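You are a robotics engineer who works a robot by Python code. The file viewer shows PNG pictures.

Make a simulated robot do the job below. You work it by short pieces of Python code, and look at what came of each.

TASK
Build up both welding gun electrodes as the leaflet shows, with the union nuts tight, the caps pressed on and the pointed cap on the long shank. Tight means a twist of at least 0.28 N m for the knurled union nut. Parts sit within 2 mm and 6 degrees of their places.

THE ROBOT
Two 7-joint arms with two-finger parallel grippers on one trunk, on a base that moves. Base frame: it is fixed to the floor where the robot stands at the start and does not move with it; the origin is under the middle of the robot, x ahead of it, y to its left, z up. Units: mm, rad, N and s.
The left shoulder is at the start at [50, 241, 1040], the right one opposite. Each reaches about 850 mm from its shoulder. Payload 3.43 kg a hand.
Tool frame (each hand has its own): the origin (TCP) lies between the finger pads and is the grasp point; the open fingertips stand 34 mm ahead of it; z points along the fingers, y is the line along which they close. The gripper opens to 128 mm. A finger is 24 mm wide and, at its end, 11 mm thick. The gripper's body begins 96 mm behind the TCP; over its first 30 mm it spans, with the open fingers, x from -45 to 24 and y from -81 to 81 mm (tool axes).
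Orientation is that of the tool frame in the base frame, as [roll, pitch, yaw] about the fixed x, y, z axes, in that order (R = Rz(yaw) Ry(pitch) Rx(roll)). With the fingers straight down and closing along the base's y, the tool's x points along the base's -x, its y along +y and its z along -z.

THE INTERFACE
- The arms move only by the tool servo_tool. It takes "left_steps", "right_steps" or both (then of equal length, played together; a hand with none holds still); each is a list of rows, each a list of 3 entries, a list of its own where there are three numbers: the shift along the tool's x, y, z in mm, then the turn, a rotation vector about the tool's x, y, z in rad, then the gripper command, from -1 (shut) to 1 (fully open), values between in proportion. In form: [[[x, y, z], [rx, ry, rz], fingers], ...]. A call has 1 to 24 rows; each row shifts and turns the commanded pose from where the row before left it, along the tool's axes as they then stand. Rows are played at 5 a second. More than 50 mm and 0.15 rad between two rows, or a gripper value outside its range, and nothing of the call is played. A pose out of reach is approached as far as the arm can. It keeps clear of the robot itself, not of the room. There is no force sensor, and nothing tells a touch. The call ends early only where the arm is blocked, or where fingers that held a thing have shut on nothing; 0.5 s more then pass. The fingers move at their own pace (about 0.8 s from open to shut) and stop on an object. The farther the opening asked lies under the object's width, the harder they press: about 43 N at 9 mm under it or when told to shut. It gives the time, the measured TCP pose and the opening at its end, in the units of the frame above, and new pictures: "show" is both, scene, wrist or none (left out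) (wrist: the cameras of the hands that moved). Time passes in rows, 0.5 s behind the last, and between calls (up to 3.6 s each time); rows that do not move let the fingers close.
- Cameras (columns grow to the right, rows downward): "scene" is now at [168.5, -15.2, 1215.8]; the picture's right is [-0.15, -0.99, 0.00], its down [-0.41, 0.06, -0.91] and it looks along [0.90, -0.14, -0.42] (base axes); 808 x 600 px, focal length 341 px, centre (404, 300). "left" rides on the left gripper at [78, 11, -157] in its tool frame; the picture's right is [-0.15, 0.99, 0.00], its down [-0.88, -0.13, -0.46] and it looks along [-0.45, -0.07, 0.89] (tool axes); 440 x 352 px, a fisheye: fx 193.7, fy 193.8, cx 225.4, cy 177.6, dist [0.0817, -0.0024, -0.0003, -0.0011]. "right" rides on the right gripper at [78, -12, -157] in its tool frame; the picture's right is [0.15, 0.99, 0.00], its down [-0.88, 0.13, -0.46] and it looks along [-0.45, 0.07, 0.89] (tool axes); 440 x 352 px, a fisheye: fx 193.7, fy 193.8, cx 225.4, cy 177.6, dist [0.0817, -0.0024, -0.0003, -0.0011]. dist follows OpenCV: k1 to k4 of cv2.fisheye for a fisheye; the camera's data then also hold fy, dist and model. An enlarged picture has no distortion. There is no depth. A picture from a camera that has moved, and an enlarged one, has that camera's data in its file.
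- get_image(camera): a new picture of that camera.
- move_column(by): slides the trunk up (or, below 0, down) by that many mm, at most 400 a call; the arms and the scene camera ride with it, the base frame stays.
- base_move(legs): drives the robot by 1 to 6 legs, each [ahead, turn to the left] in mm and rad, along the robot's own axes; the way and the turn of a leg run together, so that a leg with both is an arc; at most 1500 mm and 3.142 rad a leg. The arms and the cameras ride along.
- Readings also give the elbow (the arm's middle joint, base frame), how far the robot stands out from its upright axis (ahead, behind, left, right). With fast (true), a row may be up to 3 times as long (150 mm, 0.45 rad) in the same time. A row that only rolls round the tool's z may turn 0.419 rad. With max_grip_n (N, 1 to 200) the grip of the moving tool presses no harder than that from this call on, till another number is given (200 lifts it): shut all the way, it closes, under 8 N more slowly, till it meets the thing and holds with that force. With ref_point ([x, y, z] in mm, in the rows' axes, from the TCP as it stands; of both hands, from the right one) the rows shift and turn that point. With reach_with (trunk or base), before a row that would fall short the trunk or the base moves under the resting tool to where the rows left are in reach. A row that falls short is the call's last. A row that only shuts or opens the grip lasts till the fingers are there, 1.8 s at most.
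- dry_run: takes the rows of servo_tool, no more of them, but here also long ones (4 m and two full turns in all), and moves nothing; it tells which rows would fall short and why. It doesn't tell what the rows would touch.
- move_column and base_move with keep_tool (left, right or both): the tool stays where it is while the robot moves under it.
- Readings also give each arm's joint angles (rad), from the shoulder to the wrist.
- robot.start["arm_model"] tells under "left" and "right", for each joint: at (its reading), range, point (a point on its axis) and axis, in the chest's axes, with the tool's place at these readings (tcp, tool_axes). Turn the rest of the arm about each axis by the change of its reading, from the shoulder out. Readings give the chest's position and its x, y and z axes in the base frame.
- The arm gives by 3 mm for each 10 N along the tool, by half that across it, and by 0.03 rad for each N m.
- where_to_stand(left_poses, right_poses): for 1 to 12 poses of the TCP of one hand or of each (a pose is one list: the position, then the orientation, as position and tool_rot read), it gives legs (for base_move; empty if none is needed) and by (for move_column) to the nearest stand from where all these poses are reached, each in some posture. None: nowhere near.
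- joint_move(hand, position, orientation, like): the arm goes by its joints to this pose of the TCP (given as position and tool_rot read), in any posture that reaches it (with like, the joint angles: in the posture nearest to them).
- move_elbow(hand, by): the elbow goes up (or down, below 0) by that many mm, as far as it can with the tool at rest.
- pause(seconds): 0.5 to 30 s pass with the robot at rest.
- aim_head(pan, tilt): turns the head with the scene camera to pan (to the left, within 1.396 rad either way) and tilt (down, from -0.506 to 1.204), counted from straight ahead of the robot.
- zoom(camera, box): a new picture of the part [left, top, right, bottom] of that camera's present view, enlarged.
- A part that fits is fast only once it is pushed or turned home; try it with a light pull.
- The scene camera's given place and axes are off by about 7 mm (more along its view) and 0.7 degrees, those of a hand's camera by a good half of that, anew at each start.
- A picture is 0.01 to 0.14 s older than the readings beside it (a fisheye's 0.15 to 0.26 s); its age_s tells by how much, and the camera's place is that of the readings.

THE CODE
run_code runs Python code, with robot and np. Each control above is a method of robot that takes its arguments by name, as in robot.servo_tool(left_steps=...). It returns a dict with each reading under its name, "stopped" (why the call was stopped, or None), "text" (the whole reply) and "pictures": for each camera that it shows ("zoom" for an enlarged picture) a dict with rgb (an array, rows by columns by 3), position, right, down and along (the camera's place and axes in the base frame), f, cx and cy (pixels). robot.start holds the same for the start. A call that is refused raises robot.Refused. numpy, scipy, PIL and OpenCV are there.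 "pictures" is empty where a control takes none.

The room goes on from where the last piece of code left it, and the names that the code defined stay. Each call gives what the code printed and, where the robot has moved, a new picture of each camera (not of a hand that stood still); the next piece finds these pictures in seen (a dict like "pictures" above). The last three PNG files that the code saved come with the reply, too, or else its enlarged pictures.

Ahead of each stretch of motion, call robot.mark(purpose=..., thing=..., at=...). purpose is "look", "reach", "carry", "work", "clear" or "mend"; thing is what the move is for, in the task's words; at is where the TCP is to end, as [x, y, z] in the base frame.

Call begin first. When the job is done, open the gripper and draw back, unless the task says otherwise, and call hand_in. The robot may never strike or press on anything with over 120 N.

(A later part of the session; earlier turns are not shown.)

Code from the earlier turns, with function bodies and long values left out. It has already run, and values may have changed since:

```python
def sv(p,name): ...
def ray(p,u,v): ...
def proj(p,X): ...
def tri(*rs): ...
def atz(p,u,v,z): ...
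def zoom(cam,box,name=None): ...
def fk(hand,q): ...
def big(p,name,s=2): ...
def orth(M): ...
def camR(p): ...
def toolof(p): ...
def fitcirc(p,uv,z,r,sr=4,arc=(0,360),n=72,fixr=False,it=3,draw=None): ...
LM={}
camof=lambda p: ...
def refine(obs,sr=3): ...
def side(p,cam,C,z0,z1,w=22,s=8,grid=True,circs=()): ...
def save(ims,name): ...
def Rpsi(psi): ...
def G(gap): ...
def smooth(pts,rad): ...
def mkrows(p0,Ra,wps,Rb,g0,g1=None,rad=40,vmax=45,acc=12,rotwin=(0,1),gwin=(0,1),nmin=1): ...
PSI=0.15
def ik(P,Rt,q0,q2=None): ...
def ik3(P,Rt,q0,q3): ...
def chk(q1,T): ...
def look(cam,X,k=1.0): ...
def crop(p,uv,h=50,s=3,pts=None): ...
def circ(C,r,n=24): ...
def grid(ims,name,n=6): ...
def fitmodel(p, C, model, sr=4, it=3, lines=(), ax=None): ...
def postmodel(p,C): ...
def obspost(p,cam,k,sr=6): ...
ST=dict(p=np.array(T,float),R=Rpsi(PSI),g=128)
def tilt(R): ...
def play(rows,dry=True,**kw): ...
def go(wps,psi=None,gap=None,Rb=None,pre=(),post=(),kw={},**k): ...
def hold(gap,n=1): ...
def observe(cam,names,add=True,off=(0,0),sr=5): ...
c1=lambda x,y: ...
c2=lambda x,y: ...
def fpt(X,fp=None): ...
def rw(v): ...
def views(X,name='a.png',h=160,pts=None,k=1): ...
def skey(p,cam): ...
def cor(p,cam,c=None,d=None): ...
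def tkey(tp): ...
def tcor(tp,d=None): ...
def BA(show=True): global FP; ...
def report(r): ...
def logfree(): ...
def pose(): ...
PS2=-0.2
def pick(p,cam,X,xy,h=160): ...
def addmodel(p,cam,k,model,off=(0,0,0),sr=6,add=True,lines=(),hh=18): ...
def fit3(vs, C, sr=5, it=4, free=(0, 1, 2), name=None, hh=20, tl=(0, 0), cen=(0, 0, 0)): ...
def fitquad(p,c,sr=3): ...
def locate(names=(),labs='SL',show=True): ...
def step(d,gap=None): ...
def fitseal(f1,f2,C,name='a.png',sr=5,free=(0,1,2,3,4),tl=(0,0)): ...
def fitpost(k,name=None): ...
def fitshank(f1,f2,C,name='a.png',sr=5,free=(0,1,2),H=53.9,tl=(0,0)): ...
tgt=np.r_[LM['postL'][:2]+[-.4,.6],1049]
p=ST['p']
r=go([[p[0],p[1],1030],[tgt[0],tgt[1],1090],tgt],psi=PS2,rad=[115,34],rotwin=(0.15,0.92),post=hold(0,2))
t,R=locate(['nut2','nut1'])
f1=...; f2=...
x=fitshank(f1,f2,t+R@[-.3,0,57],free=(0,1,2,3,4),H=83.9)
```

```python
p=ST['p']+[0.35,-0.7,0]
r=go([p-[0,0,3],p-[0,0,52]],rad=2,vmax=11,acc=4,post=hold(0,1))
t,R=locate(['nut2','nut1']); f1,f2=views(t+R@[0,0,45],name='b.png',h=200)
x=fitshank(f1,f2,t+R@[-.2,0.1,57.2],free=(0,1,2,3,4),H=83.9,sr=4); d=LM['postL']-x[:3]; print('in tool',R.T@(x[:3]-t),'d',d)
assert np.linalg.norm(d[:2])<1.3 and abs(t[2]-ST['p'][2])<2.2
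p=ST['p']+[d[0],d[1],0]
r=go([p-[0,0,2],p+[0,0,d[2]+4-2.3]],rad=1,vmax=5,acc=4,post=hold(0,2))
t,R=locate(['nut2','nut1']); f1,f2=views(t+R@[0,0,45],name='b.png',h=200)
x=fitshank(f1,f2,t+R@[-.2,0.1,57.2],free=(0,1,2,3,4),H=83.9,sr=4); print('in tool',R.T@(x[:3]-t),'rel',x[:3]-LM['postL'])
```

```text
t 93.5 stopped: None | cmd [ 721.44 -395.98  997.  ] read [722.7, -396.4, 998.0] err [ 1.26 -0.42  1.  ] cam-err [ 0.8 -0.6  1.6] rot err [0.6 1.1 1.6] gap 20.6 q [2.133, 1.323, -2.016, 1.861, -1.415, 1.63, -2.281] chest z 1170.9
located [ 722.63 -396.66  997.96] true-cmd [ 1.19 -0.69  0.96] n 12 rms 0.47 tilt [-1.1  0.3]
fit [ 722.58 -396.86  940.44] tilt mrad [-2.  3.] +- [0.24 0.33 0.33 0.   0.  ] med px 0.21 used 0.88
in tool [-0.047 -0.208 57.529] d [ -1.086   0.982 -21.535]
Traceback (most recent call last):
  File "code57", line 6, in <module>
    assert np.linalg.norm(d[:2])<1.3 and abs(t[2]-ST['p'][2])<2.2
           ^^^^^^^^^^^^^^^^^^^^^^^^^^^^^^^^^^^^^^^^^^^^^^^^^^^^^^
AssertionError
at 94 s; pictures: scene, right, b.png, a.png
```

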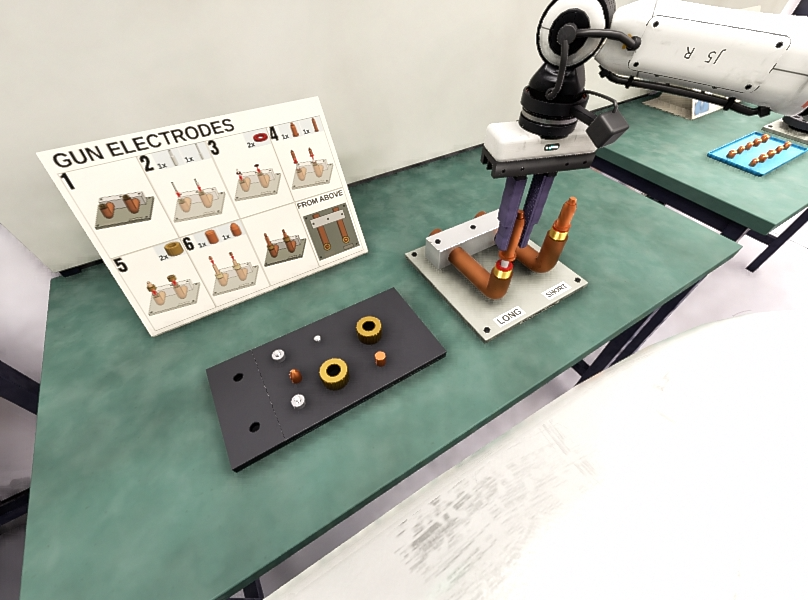

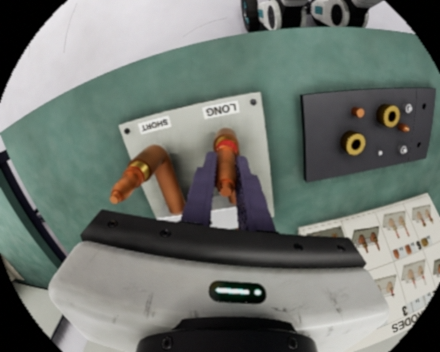

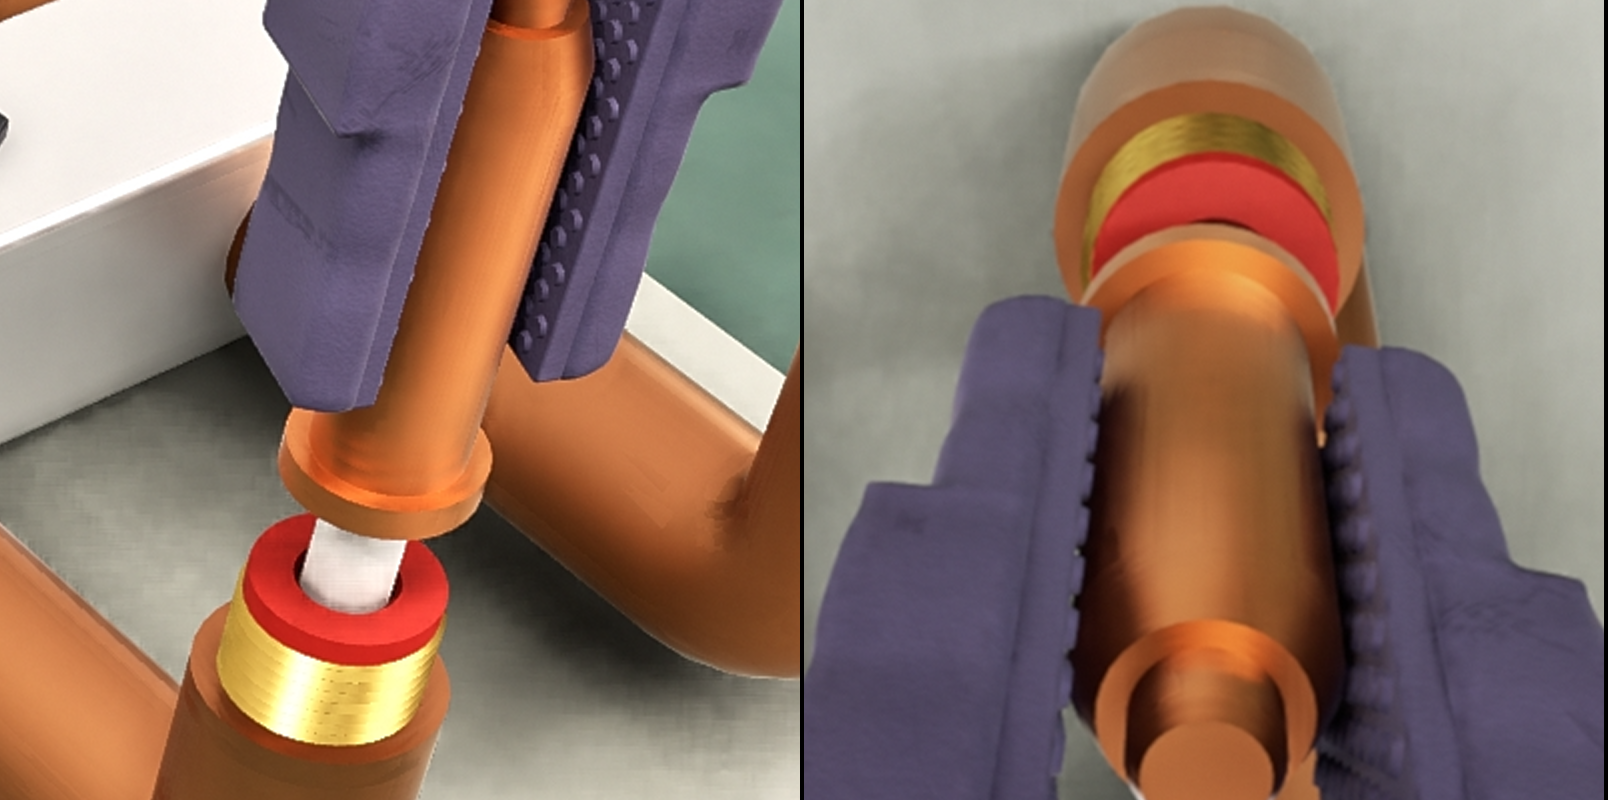

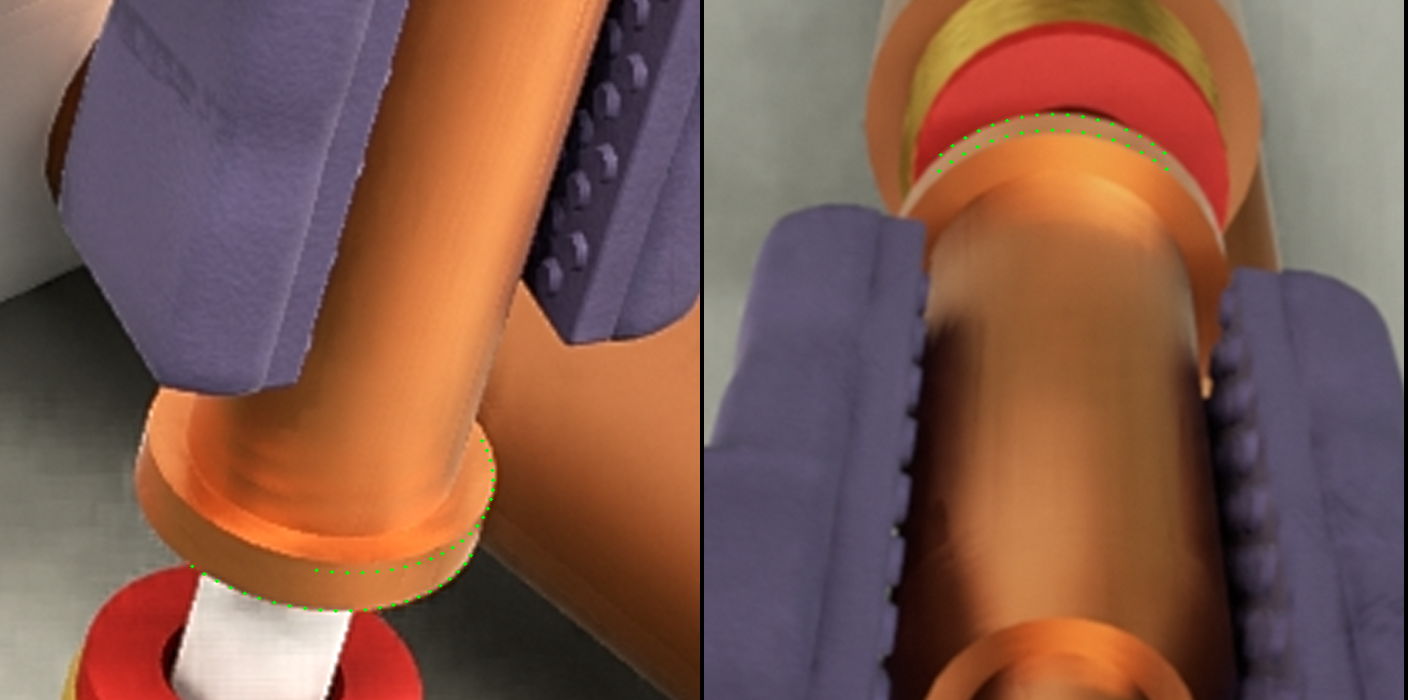

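```python
p=ST['p']+[d[0]*.85,d[1]*.85,0]
r=go([p-[0,0,1.5],p+[0,0,d[2]+4-2.0]],rad=1,vmax=4.5,acc=3,post=hold(0,2))
t,R=locate(['nut2','nut1']); f1,f2=views(t+R@[0,0,45],name='b.png',h=200)
x=fitshank(f1,f2,t+R@[-.2,0.1,57.2],free=(0,1,2,3,4),H=83.9,sr=4,name=None); print('in tool',R.T@(x[:3]-t),'rel',x[:3]-LM['postL'])
```

```text
t 95.2 stopped: None | cmd [ 720.52 -395.14  977.46] read [720.1, -395.4, 980.6] err [-0.42 -0.26  3.14] cam-err [ 0.5 -0.8  1.5] rot err [0.4 0.2 0.2] gap 20.6 q [2.147, 1.328, -2.086, 1.88, -1.431, 1.576, -2.274] chest z 1170.5
located [ 720.51 -395.79  979.92] true-cmd [-0.   -0.65  2.45] n 12 rms 0.49 tilt [-0.1 -0.1]
fit [ 720.48 -396.04  922.75] tilt mrad [-6.  3.] +- [0.19 0.23 0.27 0.   0.  ] med px 0.29 used 0.89
in tool [-0.022 -0.24  57.168] rel [-1.009 -0.159  3.848]
at 95 s; pictures: scene, right, b.png
```

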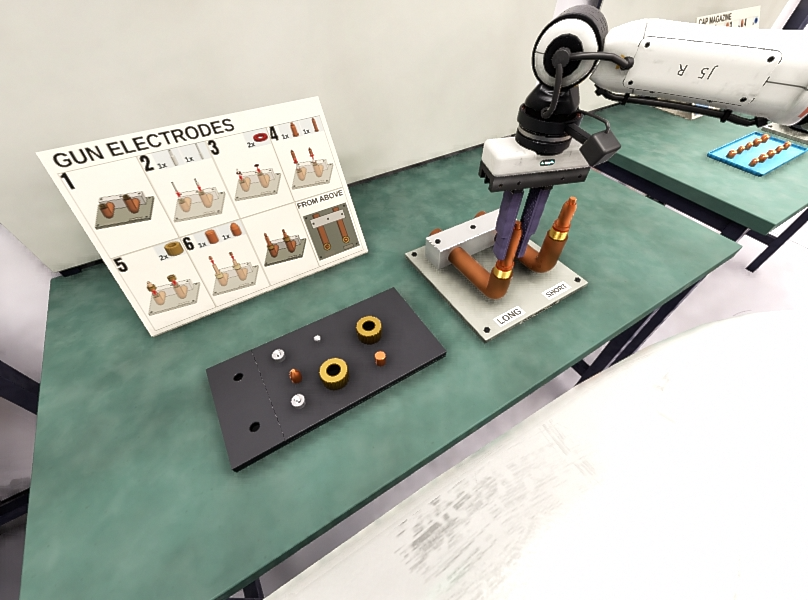

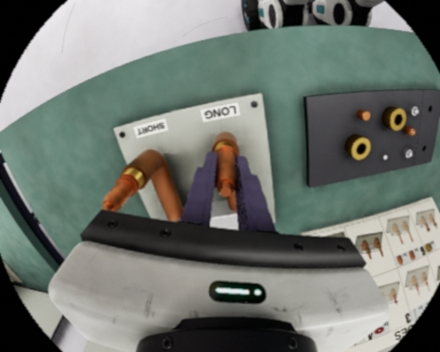

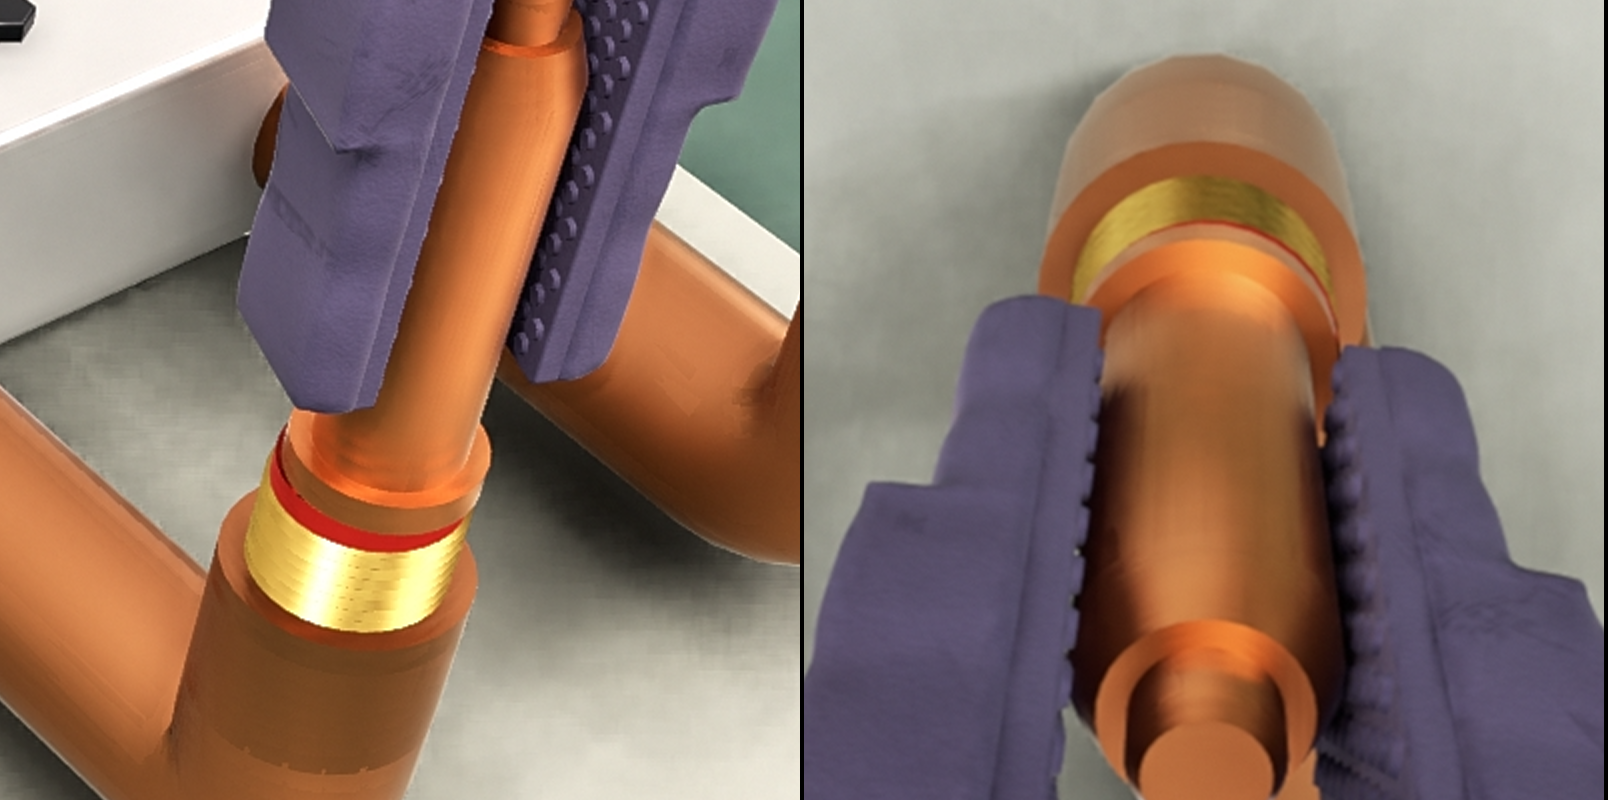

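```python
r=play(step([1.0,0.2,2.0])+hold(0,2),dry=False)
t,R=locate(['nut2','nut1']); f1,f2=views(t+R@[0,0,45],name='b.png',h=200)
x=fitshank(f1,f2,t+R@[-.2,0.1,57.2],free=(0,1,2,3,4),H=83.9,sr=4,name=None); print('in tool',R.T@(x[:3]-t),'rel',x[:3]-LM['postL'])
```

```text
t 95.9 stopped: None | cmd [ 721.52 -394.94  979.46] read [721.5, -395.3, 980.4] err [-0.02 -0.36  0.94] cam-err [ 1.1 -1.2  2.1] rot err [-0.3  1.8  0.8] gap 20.6 q [2.145, 1.323, -2.086, 1.876, -1.429, 1.576, -2.274] chest z 1170.4
located [ 721.68 -395.07  979.96] true-cmd [ 0.16 -0.12  0.5 ] n 12 rms 0.39 tilt [-1.8 -0.4]
fit [ 721.5  -395.42  922.79] tilt mrad [-3.  5.] +- [0.18 0.22 0.27 0.   0.  ] med px 0.22 used 0.86
in tool [ 0.008 -0.337 57.178] rel [0.008 0.46  3.886]
at 96 s; pictures: scene, b.png
```

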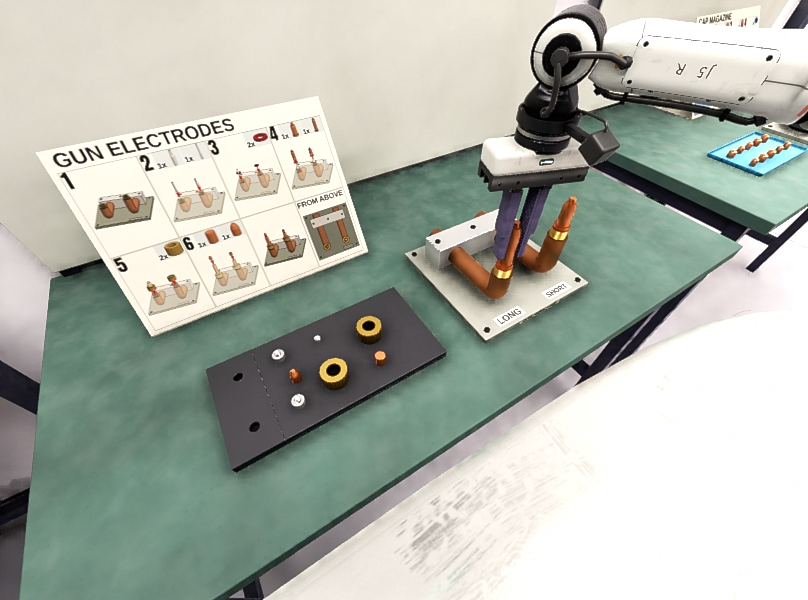

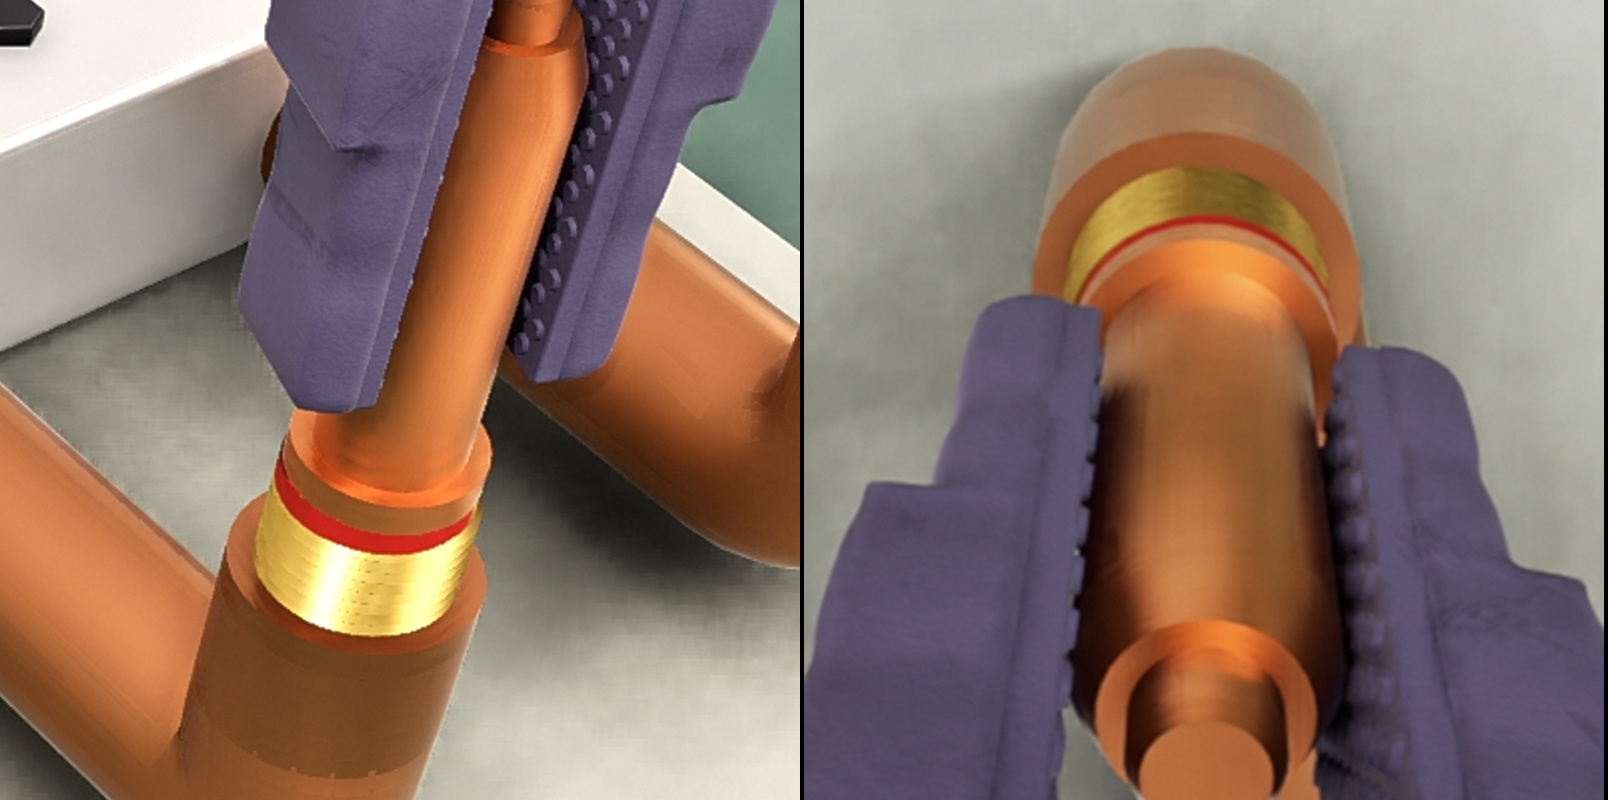

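```python
robot.mark(purpose='clear',thing='long shank',at=(ST['p']+[0,0,80]).tolist())
r=play(hold(56,1),dry=False)
tgt=np.r_[LM['nut1'][:2]-[0.5,0.4],873.5]; p=ST['p']
robot.mark(purpose='reach',thing='union nut',at=tgt.tolist())
r=go([[p[0],p[1],1095],[tgt[0],tgt[1],965],tgt],psi=PSI,rad=[45,55],rotwin=(0.15,0.85),post=hold(56,2))
t,R=locate(['nut1','nut2','capP','capF'],labs='')
print('part in tool',R.T@(LM['nut1']-t))
f1,f2=views(t+R@[0,0,26],pts=[t+R@fpt([1,s,56]) for s in (1,-1)]+list(circ(LM['nut1'],20))+list(circ(np.r_[LM['nut1'][:2],834.6],20))+list(circ(LM['nut1'],10.9)),h=180)
save([side(look('scene',LM[k]+[0,0,30]),'scene',LM[k],905,1015,w=20,s=8) for k in ('postL','postS')],'b.png')
```

```text
t 96.7 stopped: None | cmd [ 721.52 -394.94  979.46] read [721.6, -395.2, 980.5] err [ 0.08 -0.26  1.04] cam-err [ 1.2 -1.1  2.2] rot err [-0.5  1.7  1.1] gap 55.7 q [2.145, 1.323, -2.084, 1.876, -1.429, 1.576, -2.274] chest z 1170.5
t 100.2 stopped: None | cmd [678.93 -85.36 873.5 ] read [680.5, -84.7, 874.0] err [1.57 0.66 0.5 ] cam-err [ 1.3 -0.8  0.8] rot err [-1.7  0.5 -4.5] gap 55.7 q [1.808, 0.443, -2.051, 1.878, -1.468, 1.155, -1.778] chest z 1171.6
located [679.39 -85.3  873.7 ] true-cmd [0.46 0.06 0.2 ] n 6 rms 0.58 tilt [-0.6 -1.8]
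part in tool [-0.106  0.356 14.006]
at 100 s; pictures: scene, right, a.png, b.png
```

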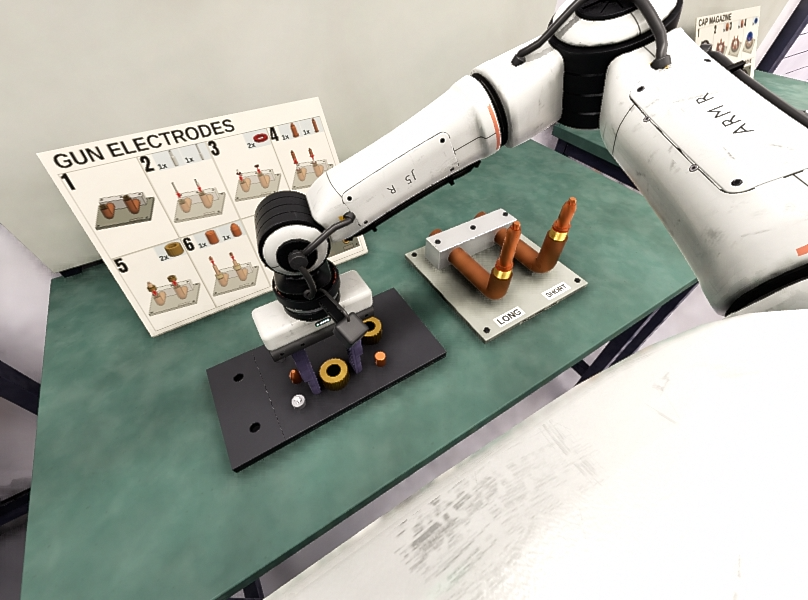

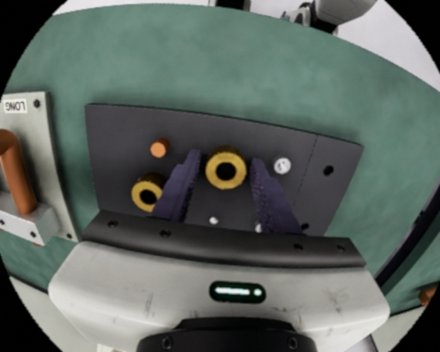

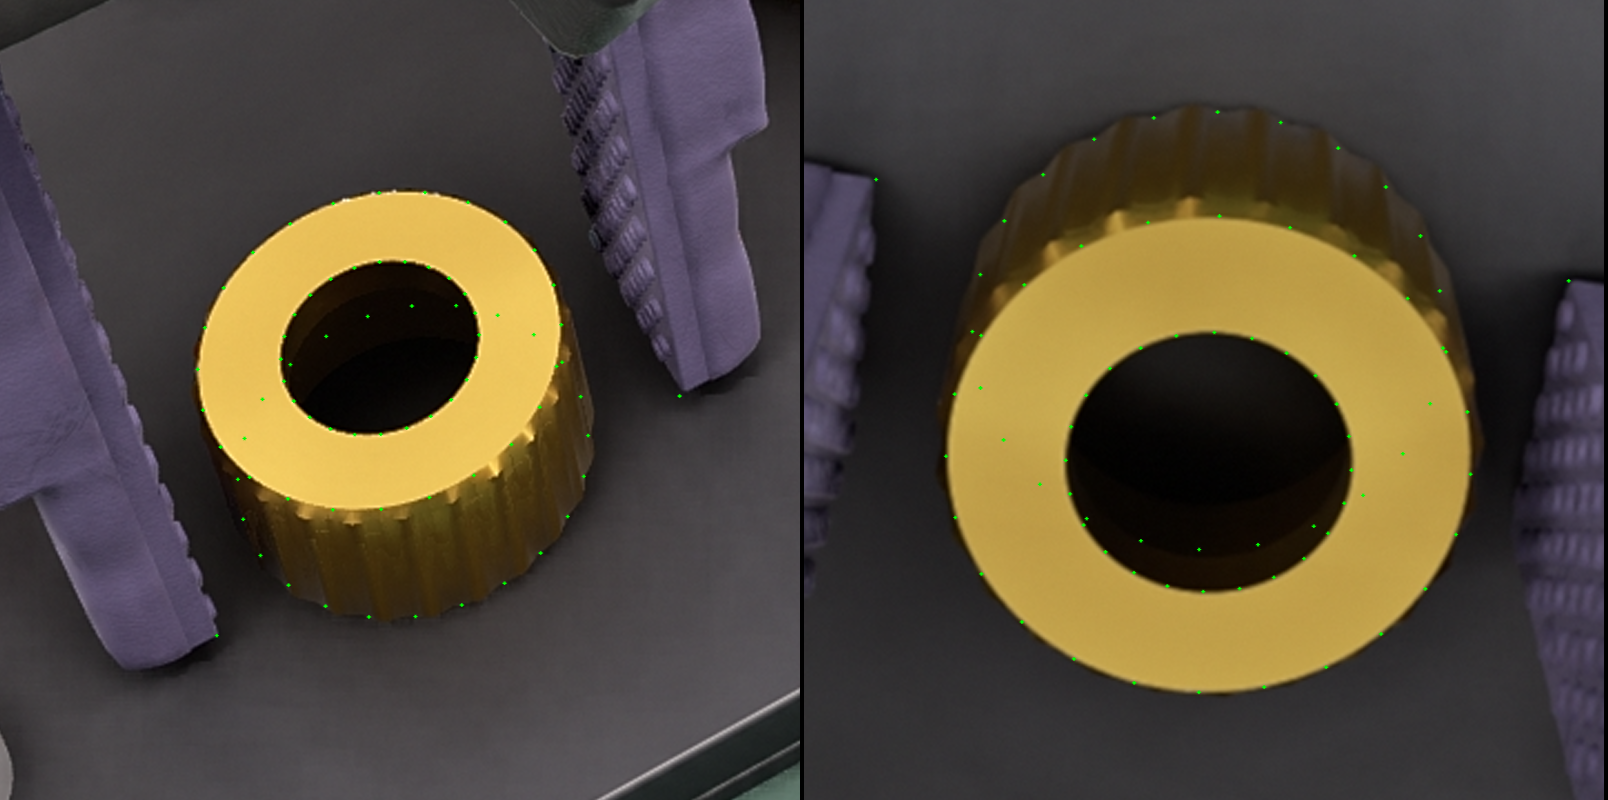

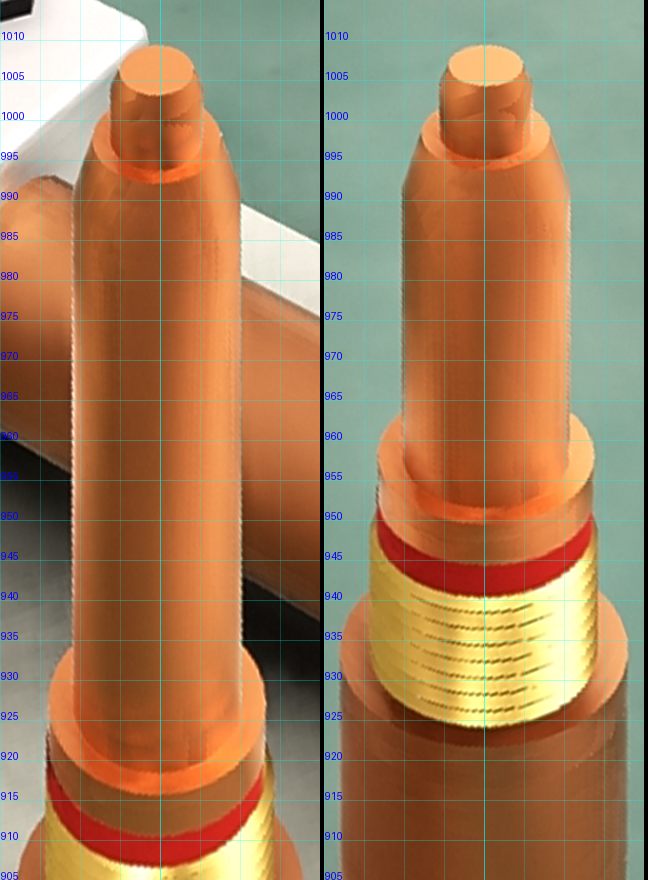

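```python
r=play(hold(0,1),dry=False,max_grip_n=30)
assert 37<r['right_finger_gap']<44
tgt=np.r_[LM['postS'][:2]+[.2,-.4],1022]; p=ST['p']
robot.mark(purpose='carry',thing='union nut',at=(LM['postS']+[0,0,32]).tolist())
r=go([[p[0],p[1],1060],[tgt[0],tgt[1],1098],tgt],psi=PS2,rad=[140,35],rotwin=(0.1,0.85),acc=9,post=hold(0,2))
t,R=locate(['nut2']); 
f1,f2=views(t+R@[0,0,30],name='b.png',pts=list(circ(LM['postS']+[0,0,57.8],4.65)),h=200)
def fitnut(f1,f2,C,name='a.png',sr=5,free=(0,1,2,3,4),hole=True):
    return fit3([(f1,'scene',[(0,19.93,190,350)]+([(0,10.9,200,350)] if hole else []),[]),(f2,'right',[(0,19.93,110,250),(0,19.93,-70,70)]+([(0,10.9,0,355)] if hole else []),[])],C,free=free,name=name,sr=sr,it=5,hh=28)
x=fitnut(f1,f2,t+R@[-.1,0,14])
print('in tool',R.T@(x[:3]-t),'d',LM['postS']-x[:3])
```

```text
t 101.4 stopped: None | cmd [678.93 -85.36 873.5 ] read [679.5, -85.3, 874.0] err [0.57 0.06 0.5 ] cam-err [ 0.3 -1.  -0.1] rot err [-0.3  0.3 -2.6] gap 41.0 q [1.808, 0.449, -2.051, 1.881, -1.47, 1.154, -1.777] chest z 1171.6
t 105.7 stopped: None | cmd [ 739.44 -514.94 1022.  ] read [739.2, -513.7, 1022.6] err [-0.24  1.24  0.6 ] cam-err [-0.7 -0.2 -0.9] rot err [-4.9 -1.6 -1.5] gap 41.0 q [2.171, 1.417, -1.979, 1.56, -1.489, 1.758, -2.658] chest z 1169.5
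located [ 739.29 -513.98 1022.23] true-cmd [-0.15  0.97  0.23] n 10 rms 0.42 tilt [ 1.7 -4.7]
fit [ 739.49 -514.01 1007.97] tilt mrad [-10.  -2.] +- [0.08 0.05 0.12 0.01 0.01] med px 0.39 used 0.96
in tool [-0.161  0.066 14.266] d [ -0.242  -0.533 -58.796]
at 106 s; pictures: scene, right, b.png, a.png
```

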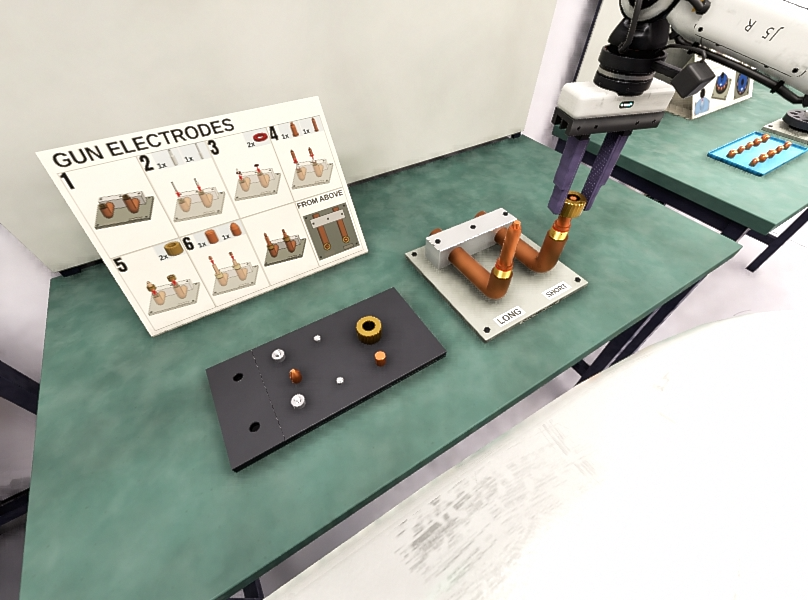

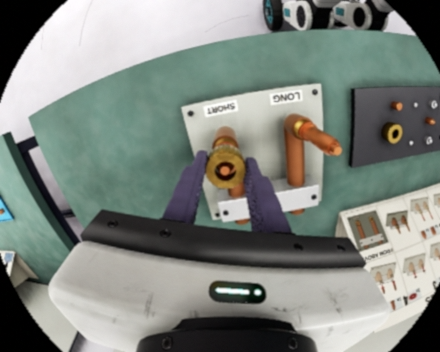

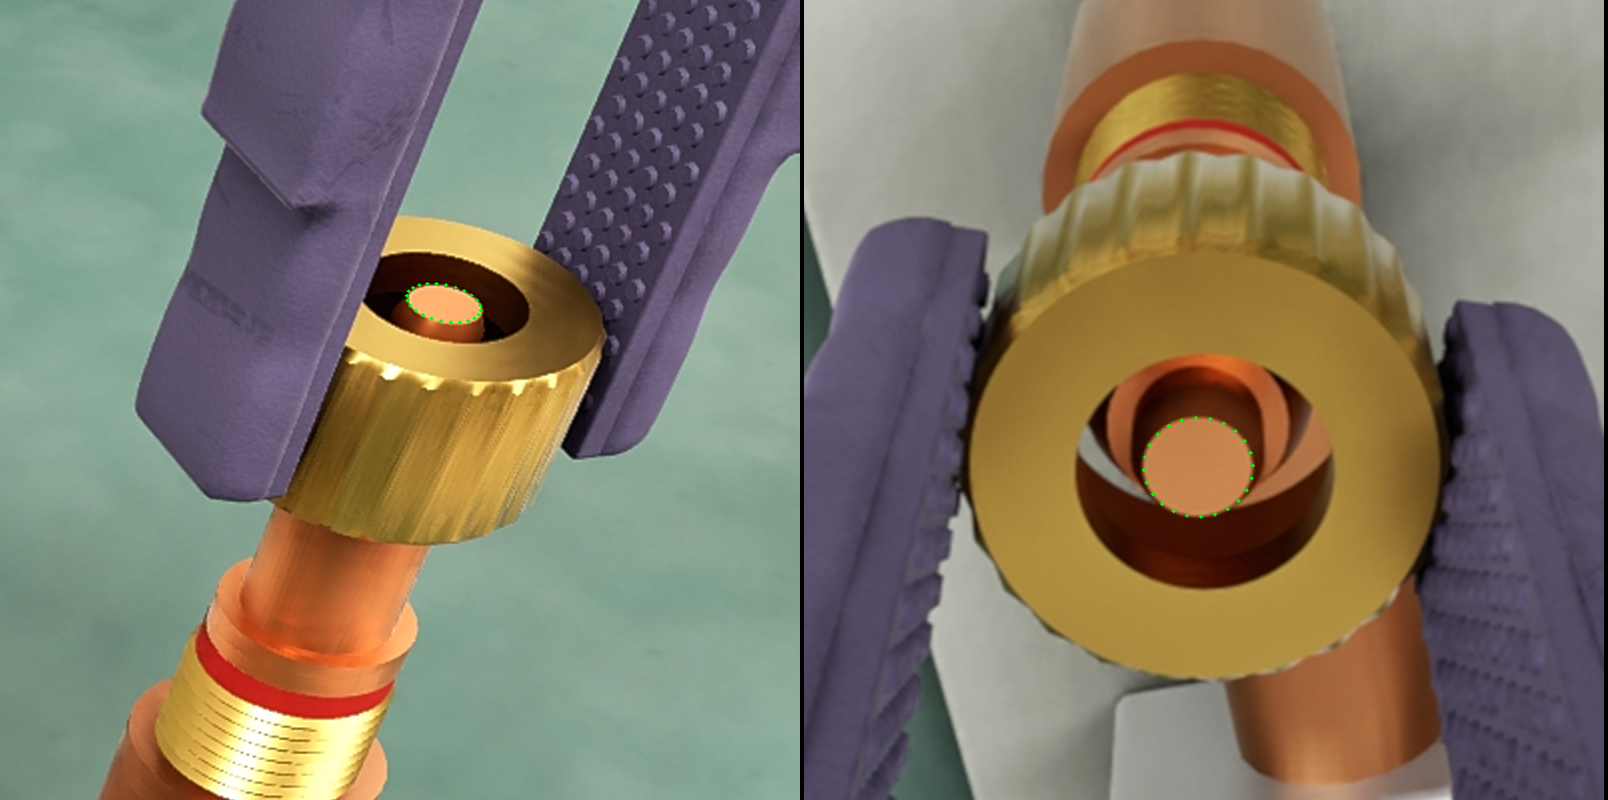

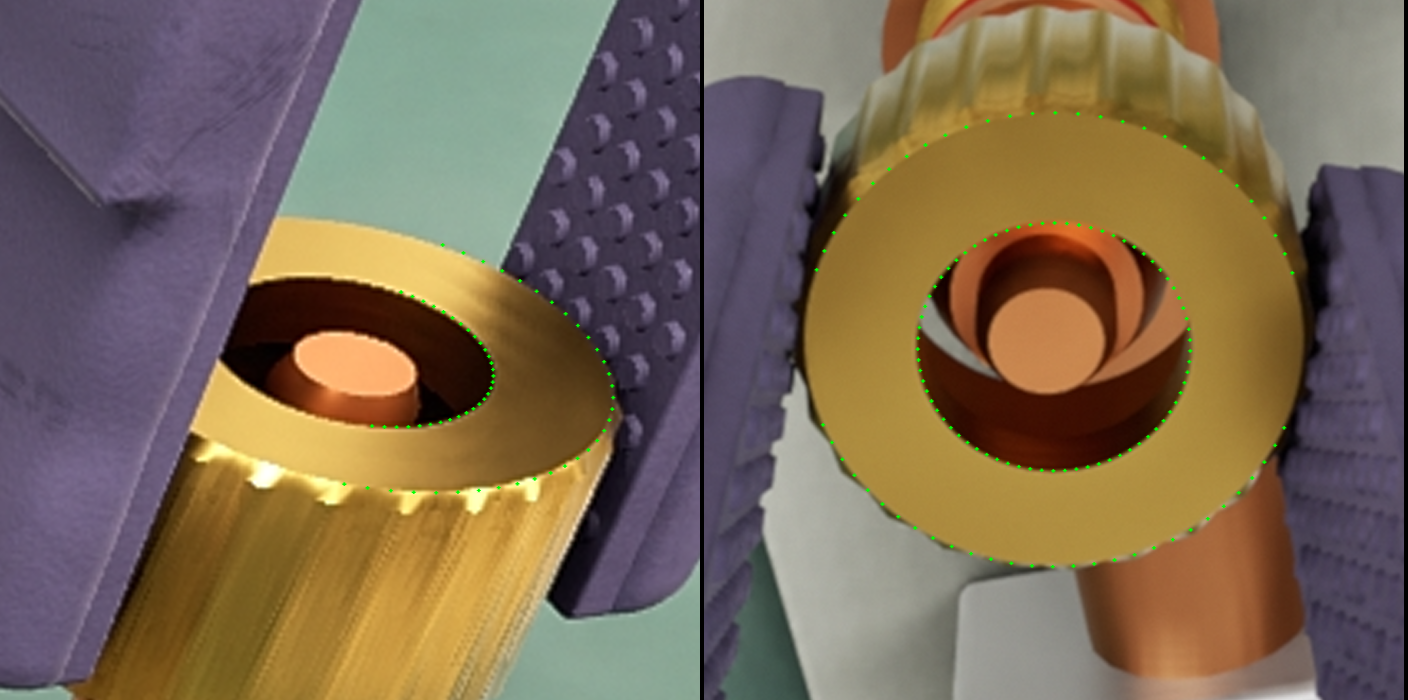

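```python
def nutstate(k,names=('nut2',),zt=14.1,name='b.png',labs='SL'):
    t,R=locate(list(names),labs=labs); f1,f2=views(t+R@[0,0,30],name=name,h=200)
    x=fitnut(f1,f2,t+R@[-.1,0,zt],hole=False,name=None,sr=4); print('in tool',(R.T@(x[:3]-t)).round(2),'nut top rel post',(x[:3]-LM[k]).round(2)); return x[:3]-LM[k]
p=ST['p']+[-.2,-0.6,0]
r=go([p-[0,0,3],p-[0,0,23.5]],rad=2,vmax=6,acc=4,post=hold(0,1))
d=nutstate('postS')
assert np.linalg.norm(d[:2])<1.0 and d[2]<37.5
p=ST['p']-[d[0]*.7,d[1]*.7,0]
r=go([p-[0,0,1],p-[0,0,d[2]-22]],rad=1,vmax=4,acc=3,post=hold(0,2))
d=nutstate('postS')
```

```text
t 107.2 stopped: None | cmd [ 739.24 -515.54  998.5 ] read [740.4, -515.6, 998.3] err [ 1.16 -0.06 -0.2 ] cam-err [ 1.8 -1.   0. ] rot err [-2.4 -1.6 -1.4] gap 41.0 q [2.126, 1.433, -1.993, 1.571, -1.501, 1.698, -2.662] chest z 1169.5
located [ 739.8  -516.18  998.89] true-cmd [ 0.55 -0.64  0.39] n 10 rms 0.38 tilt [ 1.5 -2.6]
fit [ 739.75 -516.22  985.51] tilt mrad [-7. 25.] +- [0.11 0.07 0.2  0.01 0.01] med px 0.29 used 0.91
in tool [ 0.07 -0.02 13.38] nut top rel post [ 0.5  -1.68 36.34]
Traceback (most recent call last):
  File "code62", line 8, in <module>
    assert np.linalg.norm(d[:2])<1.0 and d[2]<37.5
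           ^^^^^^^^^^^^^^^^^^^^^^^^^^^^^^^^^^^^^^^
AssertionError
at 107 s; pictures: scene, right, b.png
```

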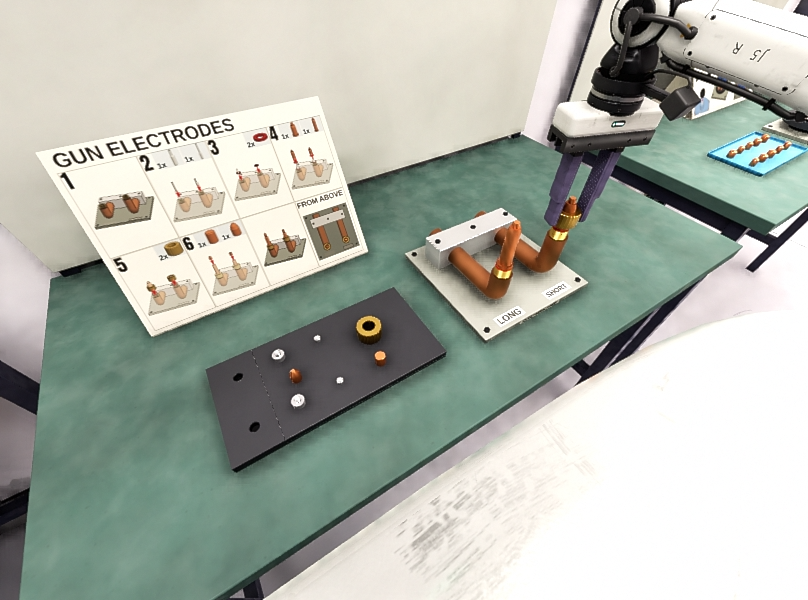

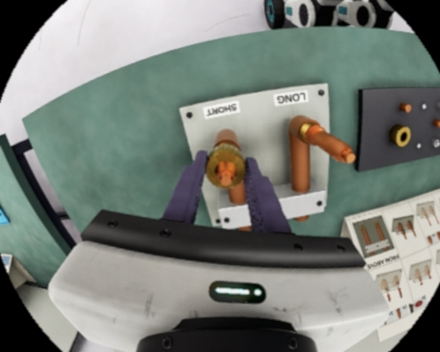

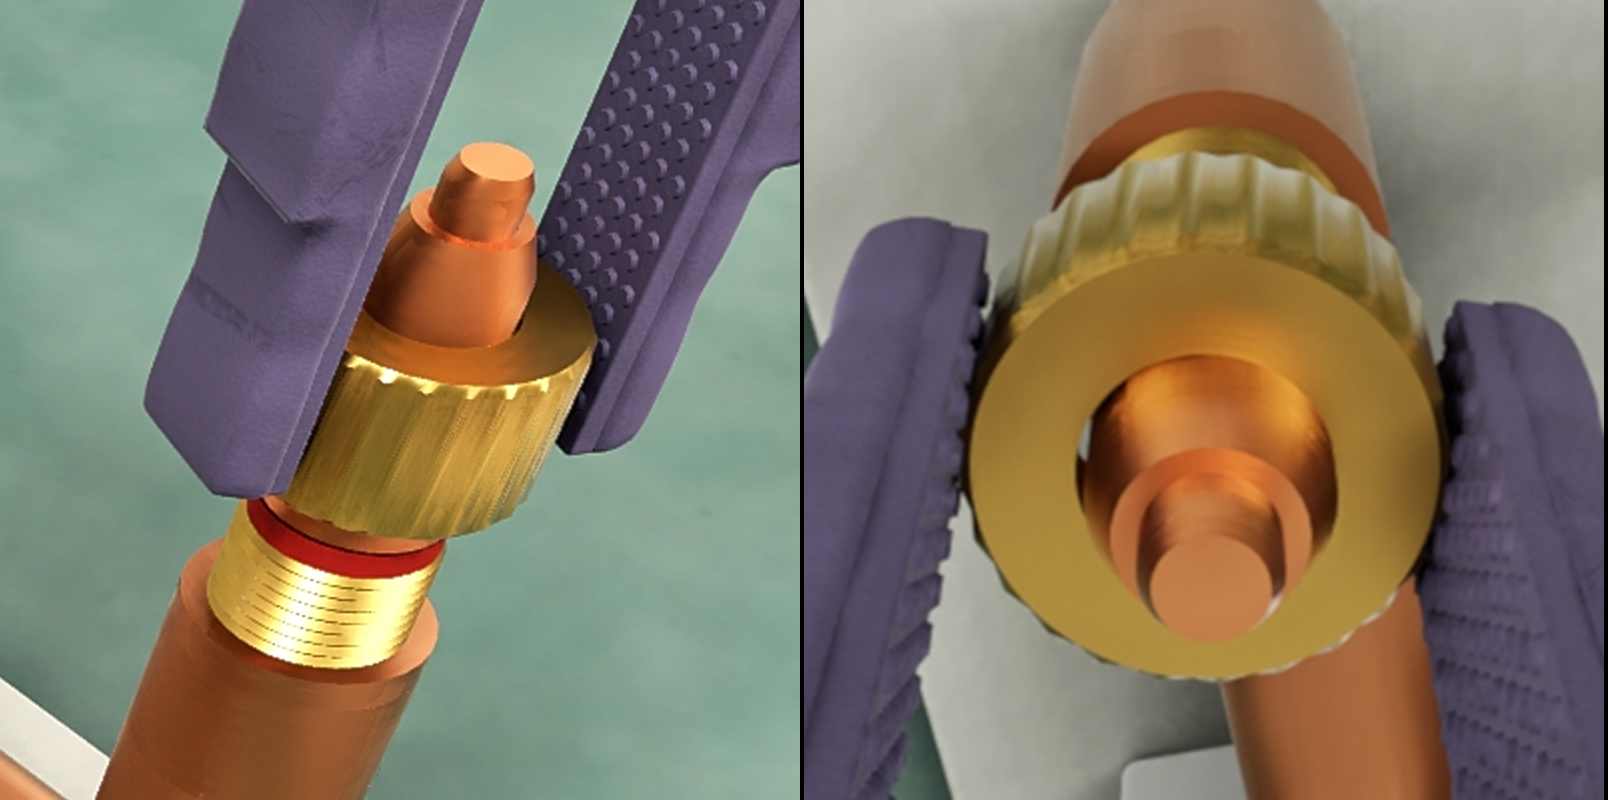

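```python
r=play(step([-.35,1.3,-1.0])+hold(0,2),dry=False)
d=nutstate('postS')
```

```text
t 107.9 stopped: None | cmd [ 738.89 -514.24  997.5 ] read [739.4, -514.3, 998.2] err [ 0.51 -0.06  0.7 ] cam-err [ 1.6 -0.3  1.1] rot err [-3.  -1.3 -0.2] gap 41.0 q [2.126, 1.435, -1.993, 1.578, -1.501, 1.696, -2.658] chest z 1169.5
located [ 739.89 -514.88  997.81] true-cmd [ 0.99 -0.63  0.31] n 10 rms 0.45 tilt [ 1.3 -3.2]
fit [ 739.82 -514.9   984.4 ] tilt mrad [-4. 10.] +- [0.1  0.07 0.18 0.01 0.01] med px 0.2 used 0.91
in tool [ 0.08  0.   13.41] nut top rel post [ 0.58 -0.36 35.22]
at 108 s; pictures: scene, b.png
```

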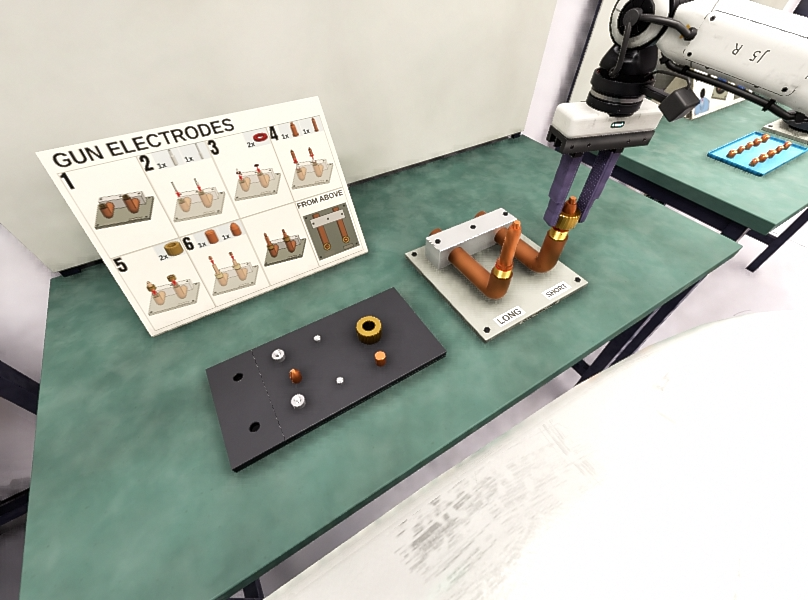

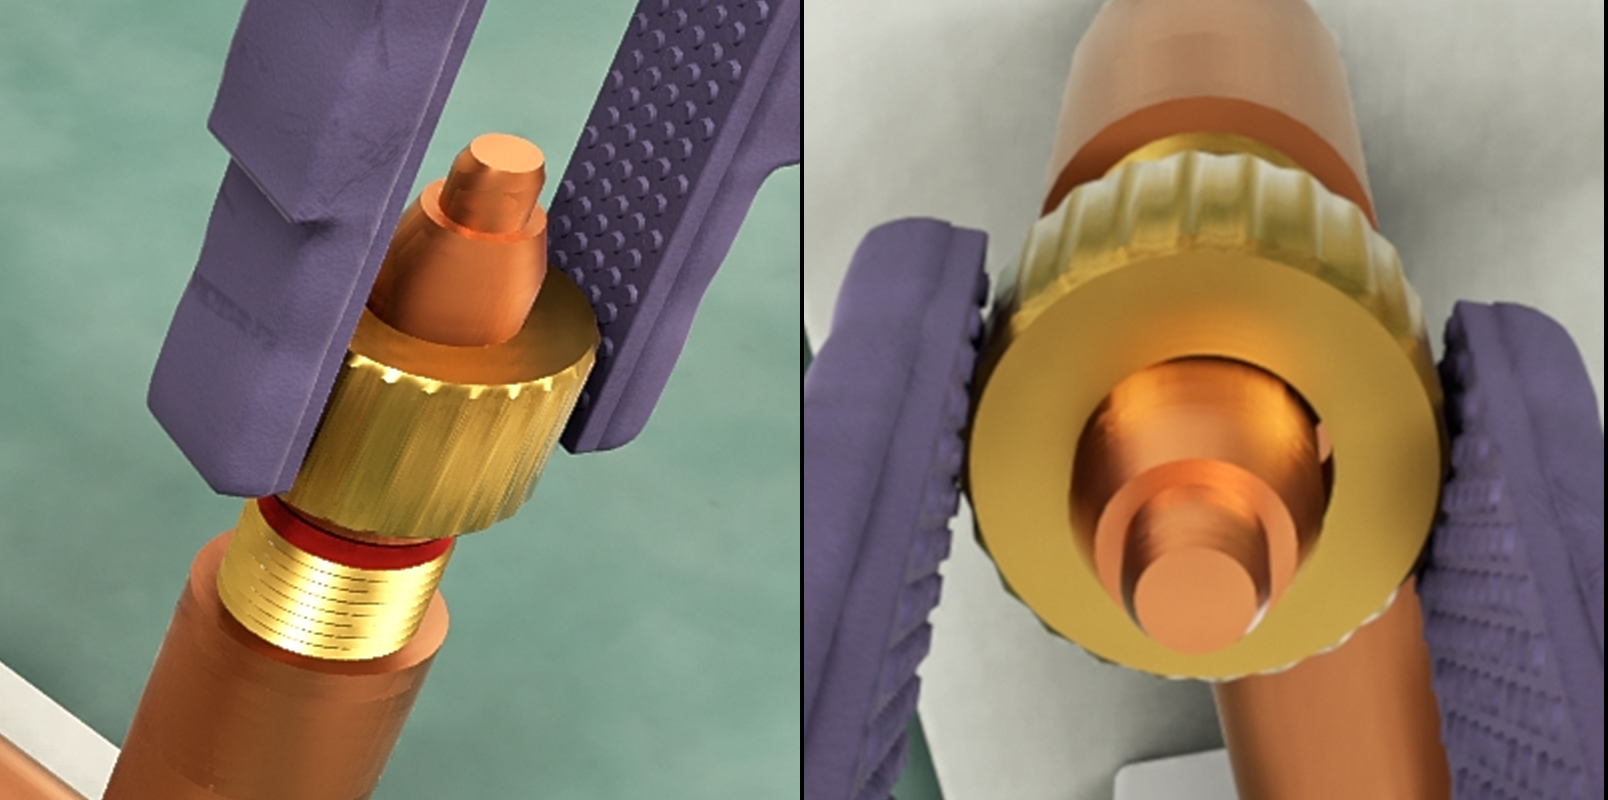

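```python
p=ST['p']+[-.55,.35,0]
r=go([p-[0,0,.7],p-[0,0,13]],rad=.5,vmax=3.5,acc=2,post=hold(0,2))
d=nutstate('postS')
```

```text
t 109.6 stopped: None | cmd [ 738.34 -513.89  984.5 ] read [738.9, -513.3, 986.6] err [0.56 0.59 2.1 ] cam-err [ 0.5 -0.8  1.2] rot err [-1.3 -1.8 -1.4] gap 41.0 q [2.101, 1.443, -2.0, 1.587, -1.506, 1.665, -2.656] chest z 1169.5
located [ 739.2  -514.83  985.82] true-cmd [ 0.85 -0.93  1.32] n 10 rms 0.36 tilt [ 1.7 -1.6]
fit [ 739.23 -514.87  972.42] tilt mrad [-7. 16.] +- [0.11 0.07 0.23 0.01 0.01] med px 0.21 used 0.89
in tool [-0.02 -0.02 13.4 ] nut top rel post [-0.01 -0.33 23.25]
at 110 s; pictures: scene, right, b.png
```

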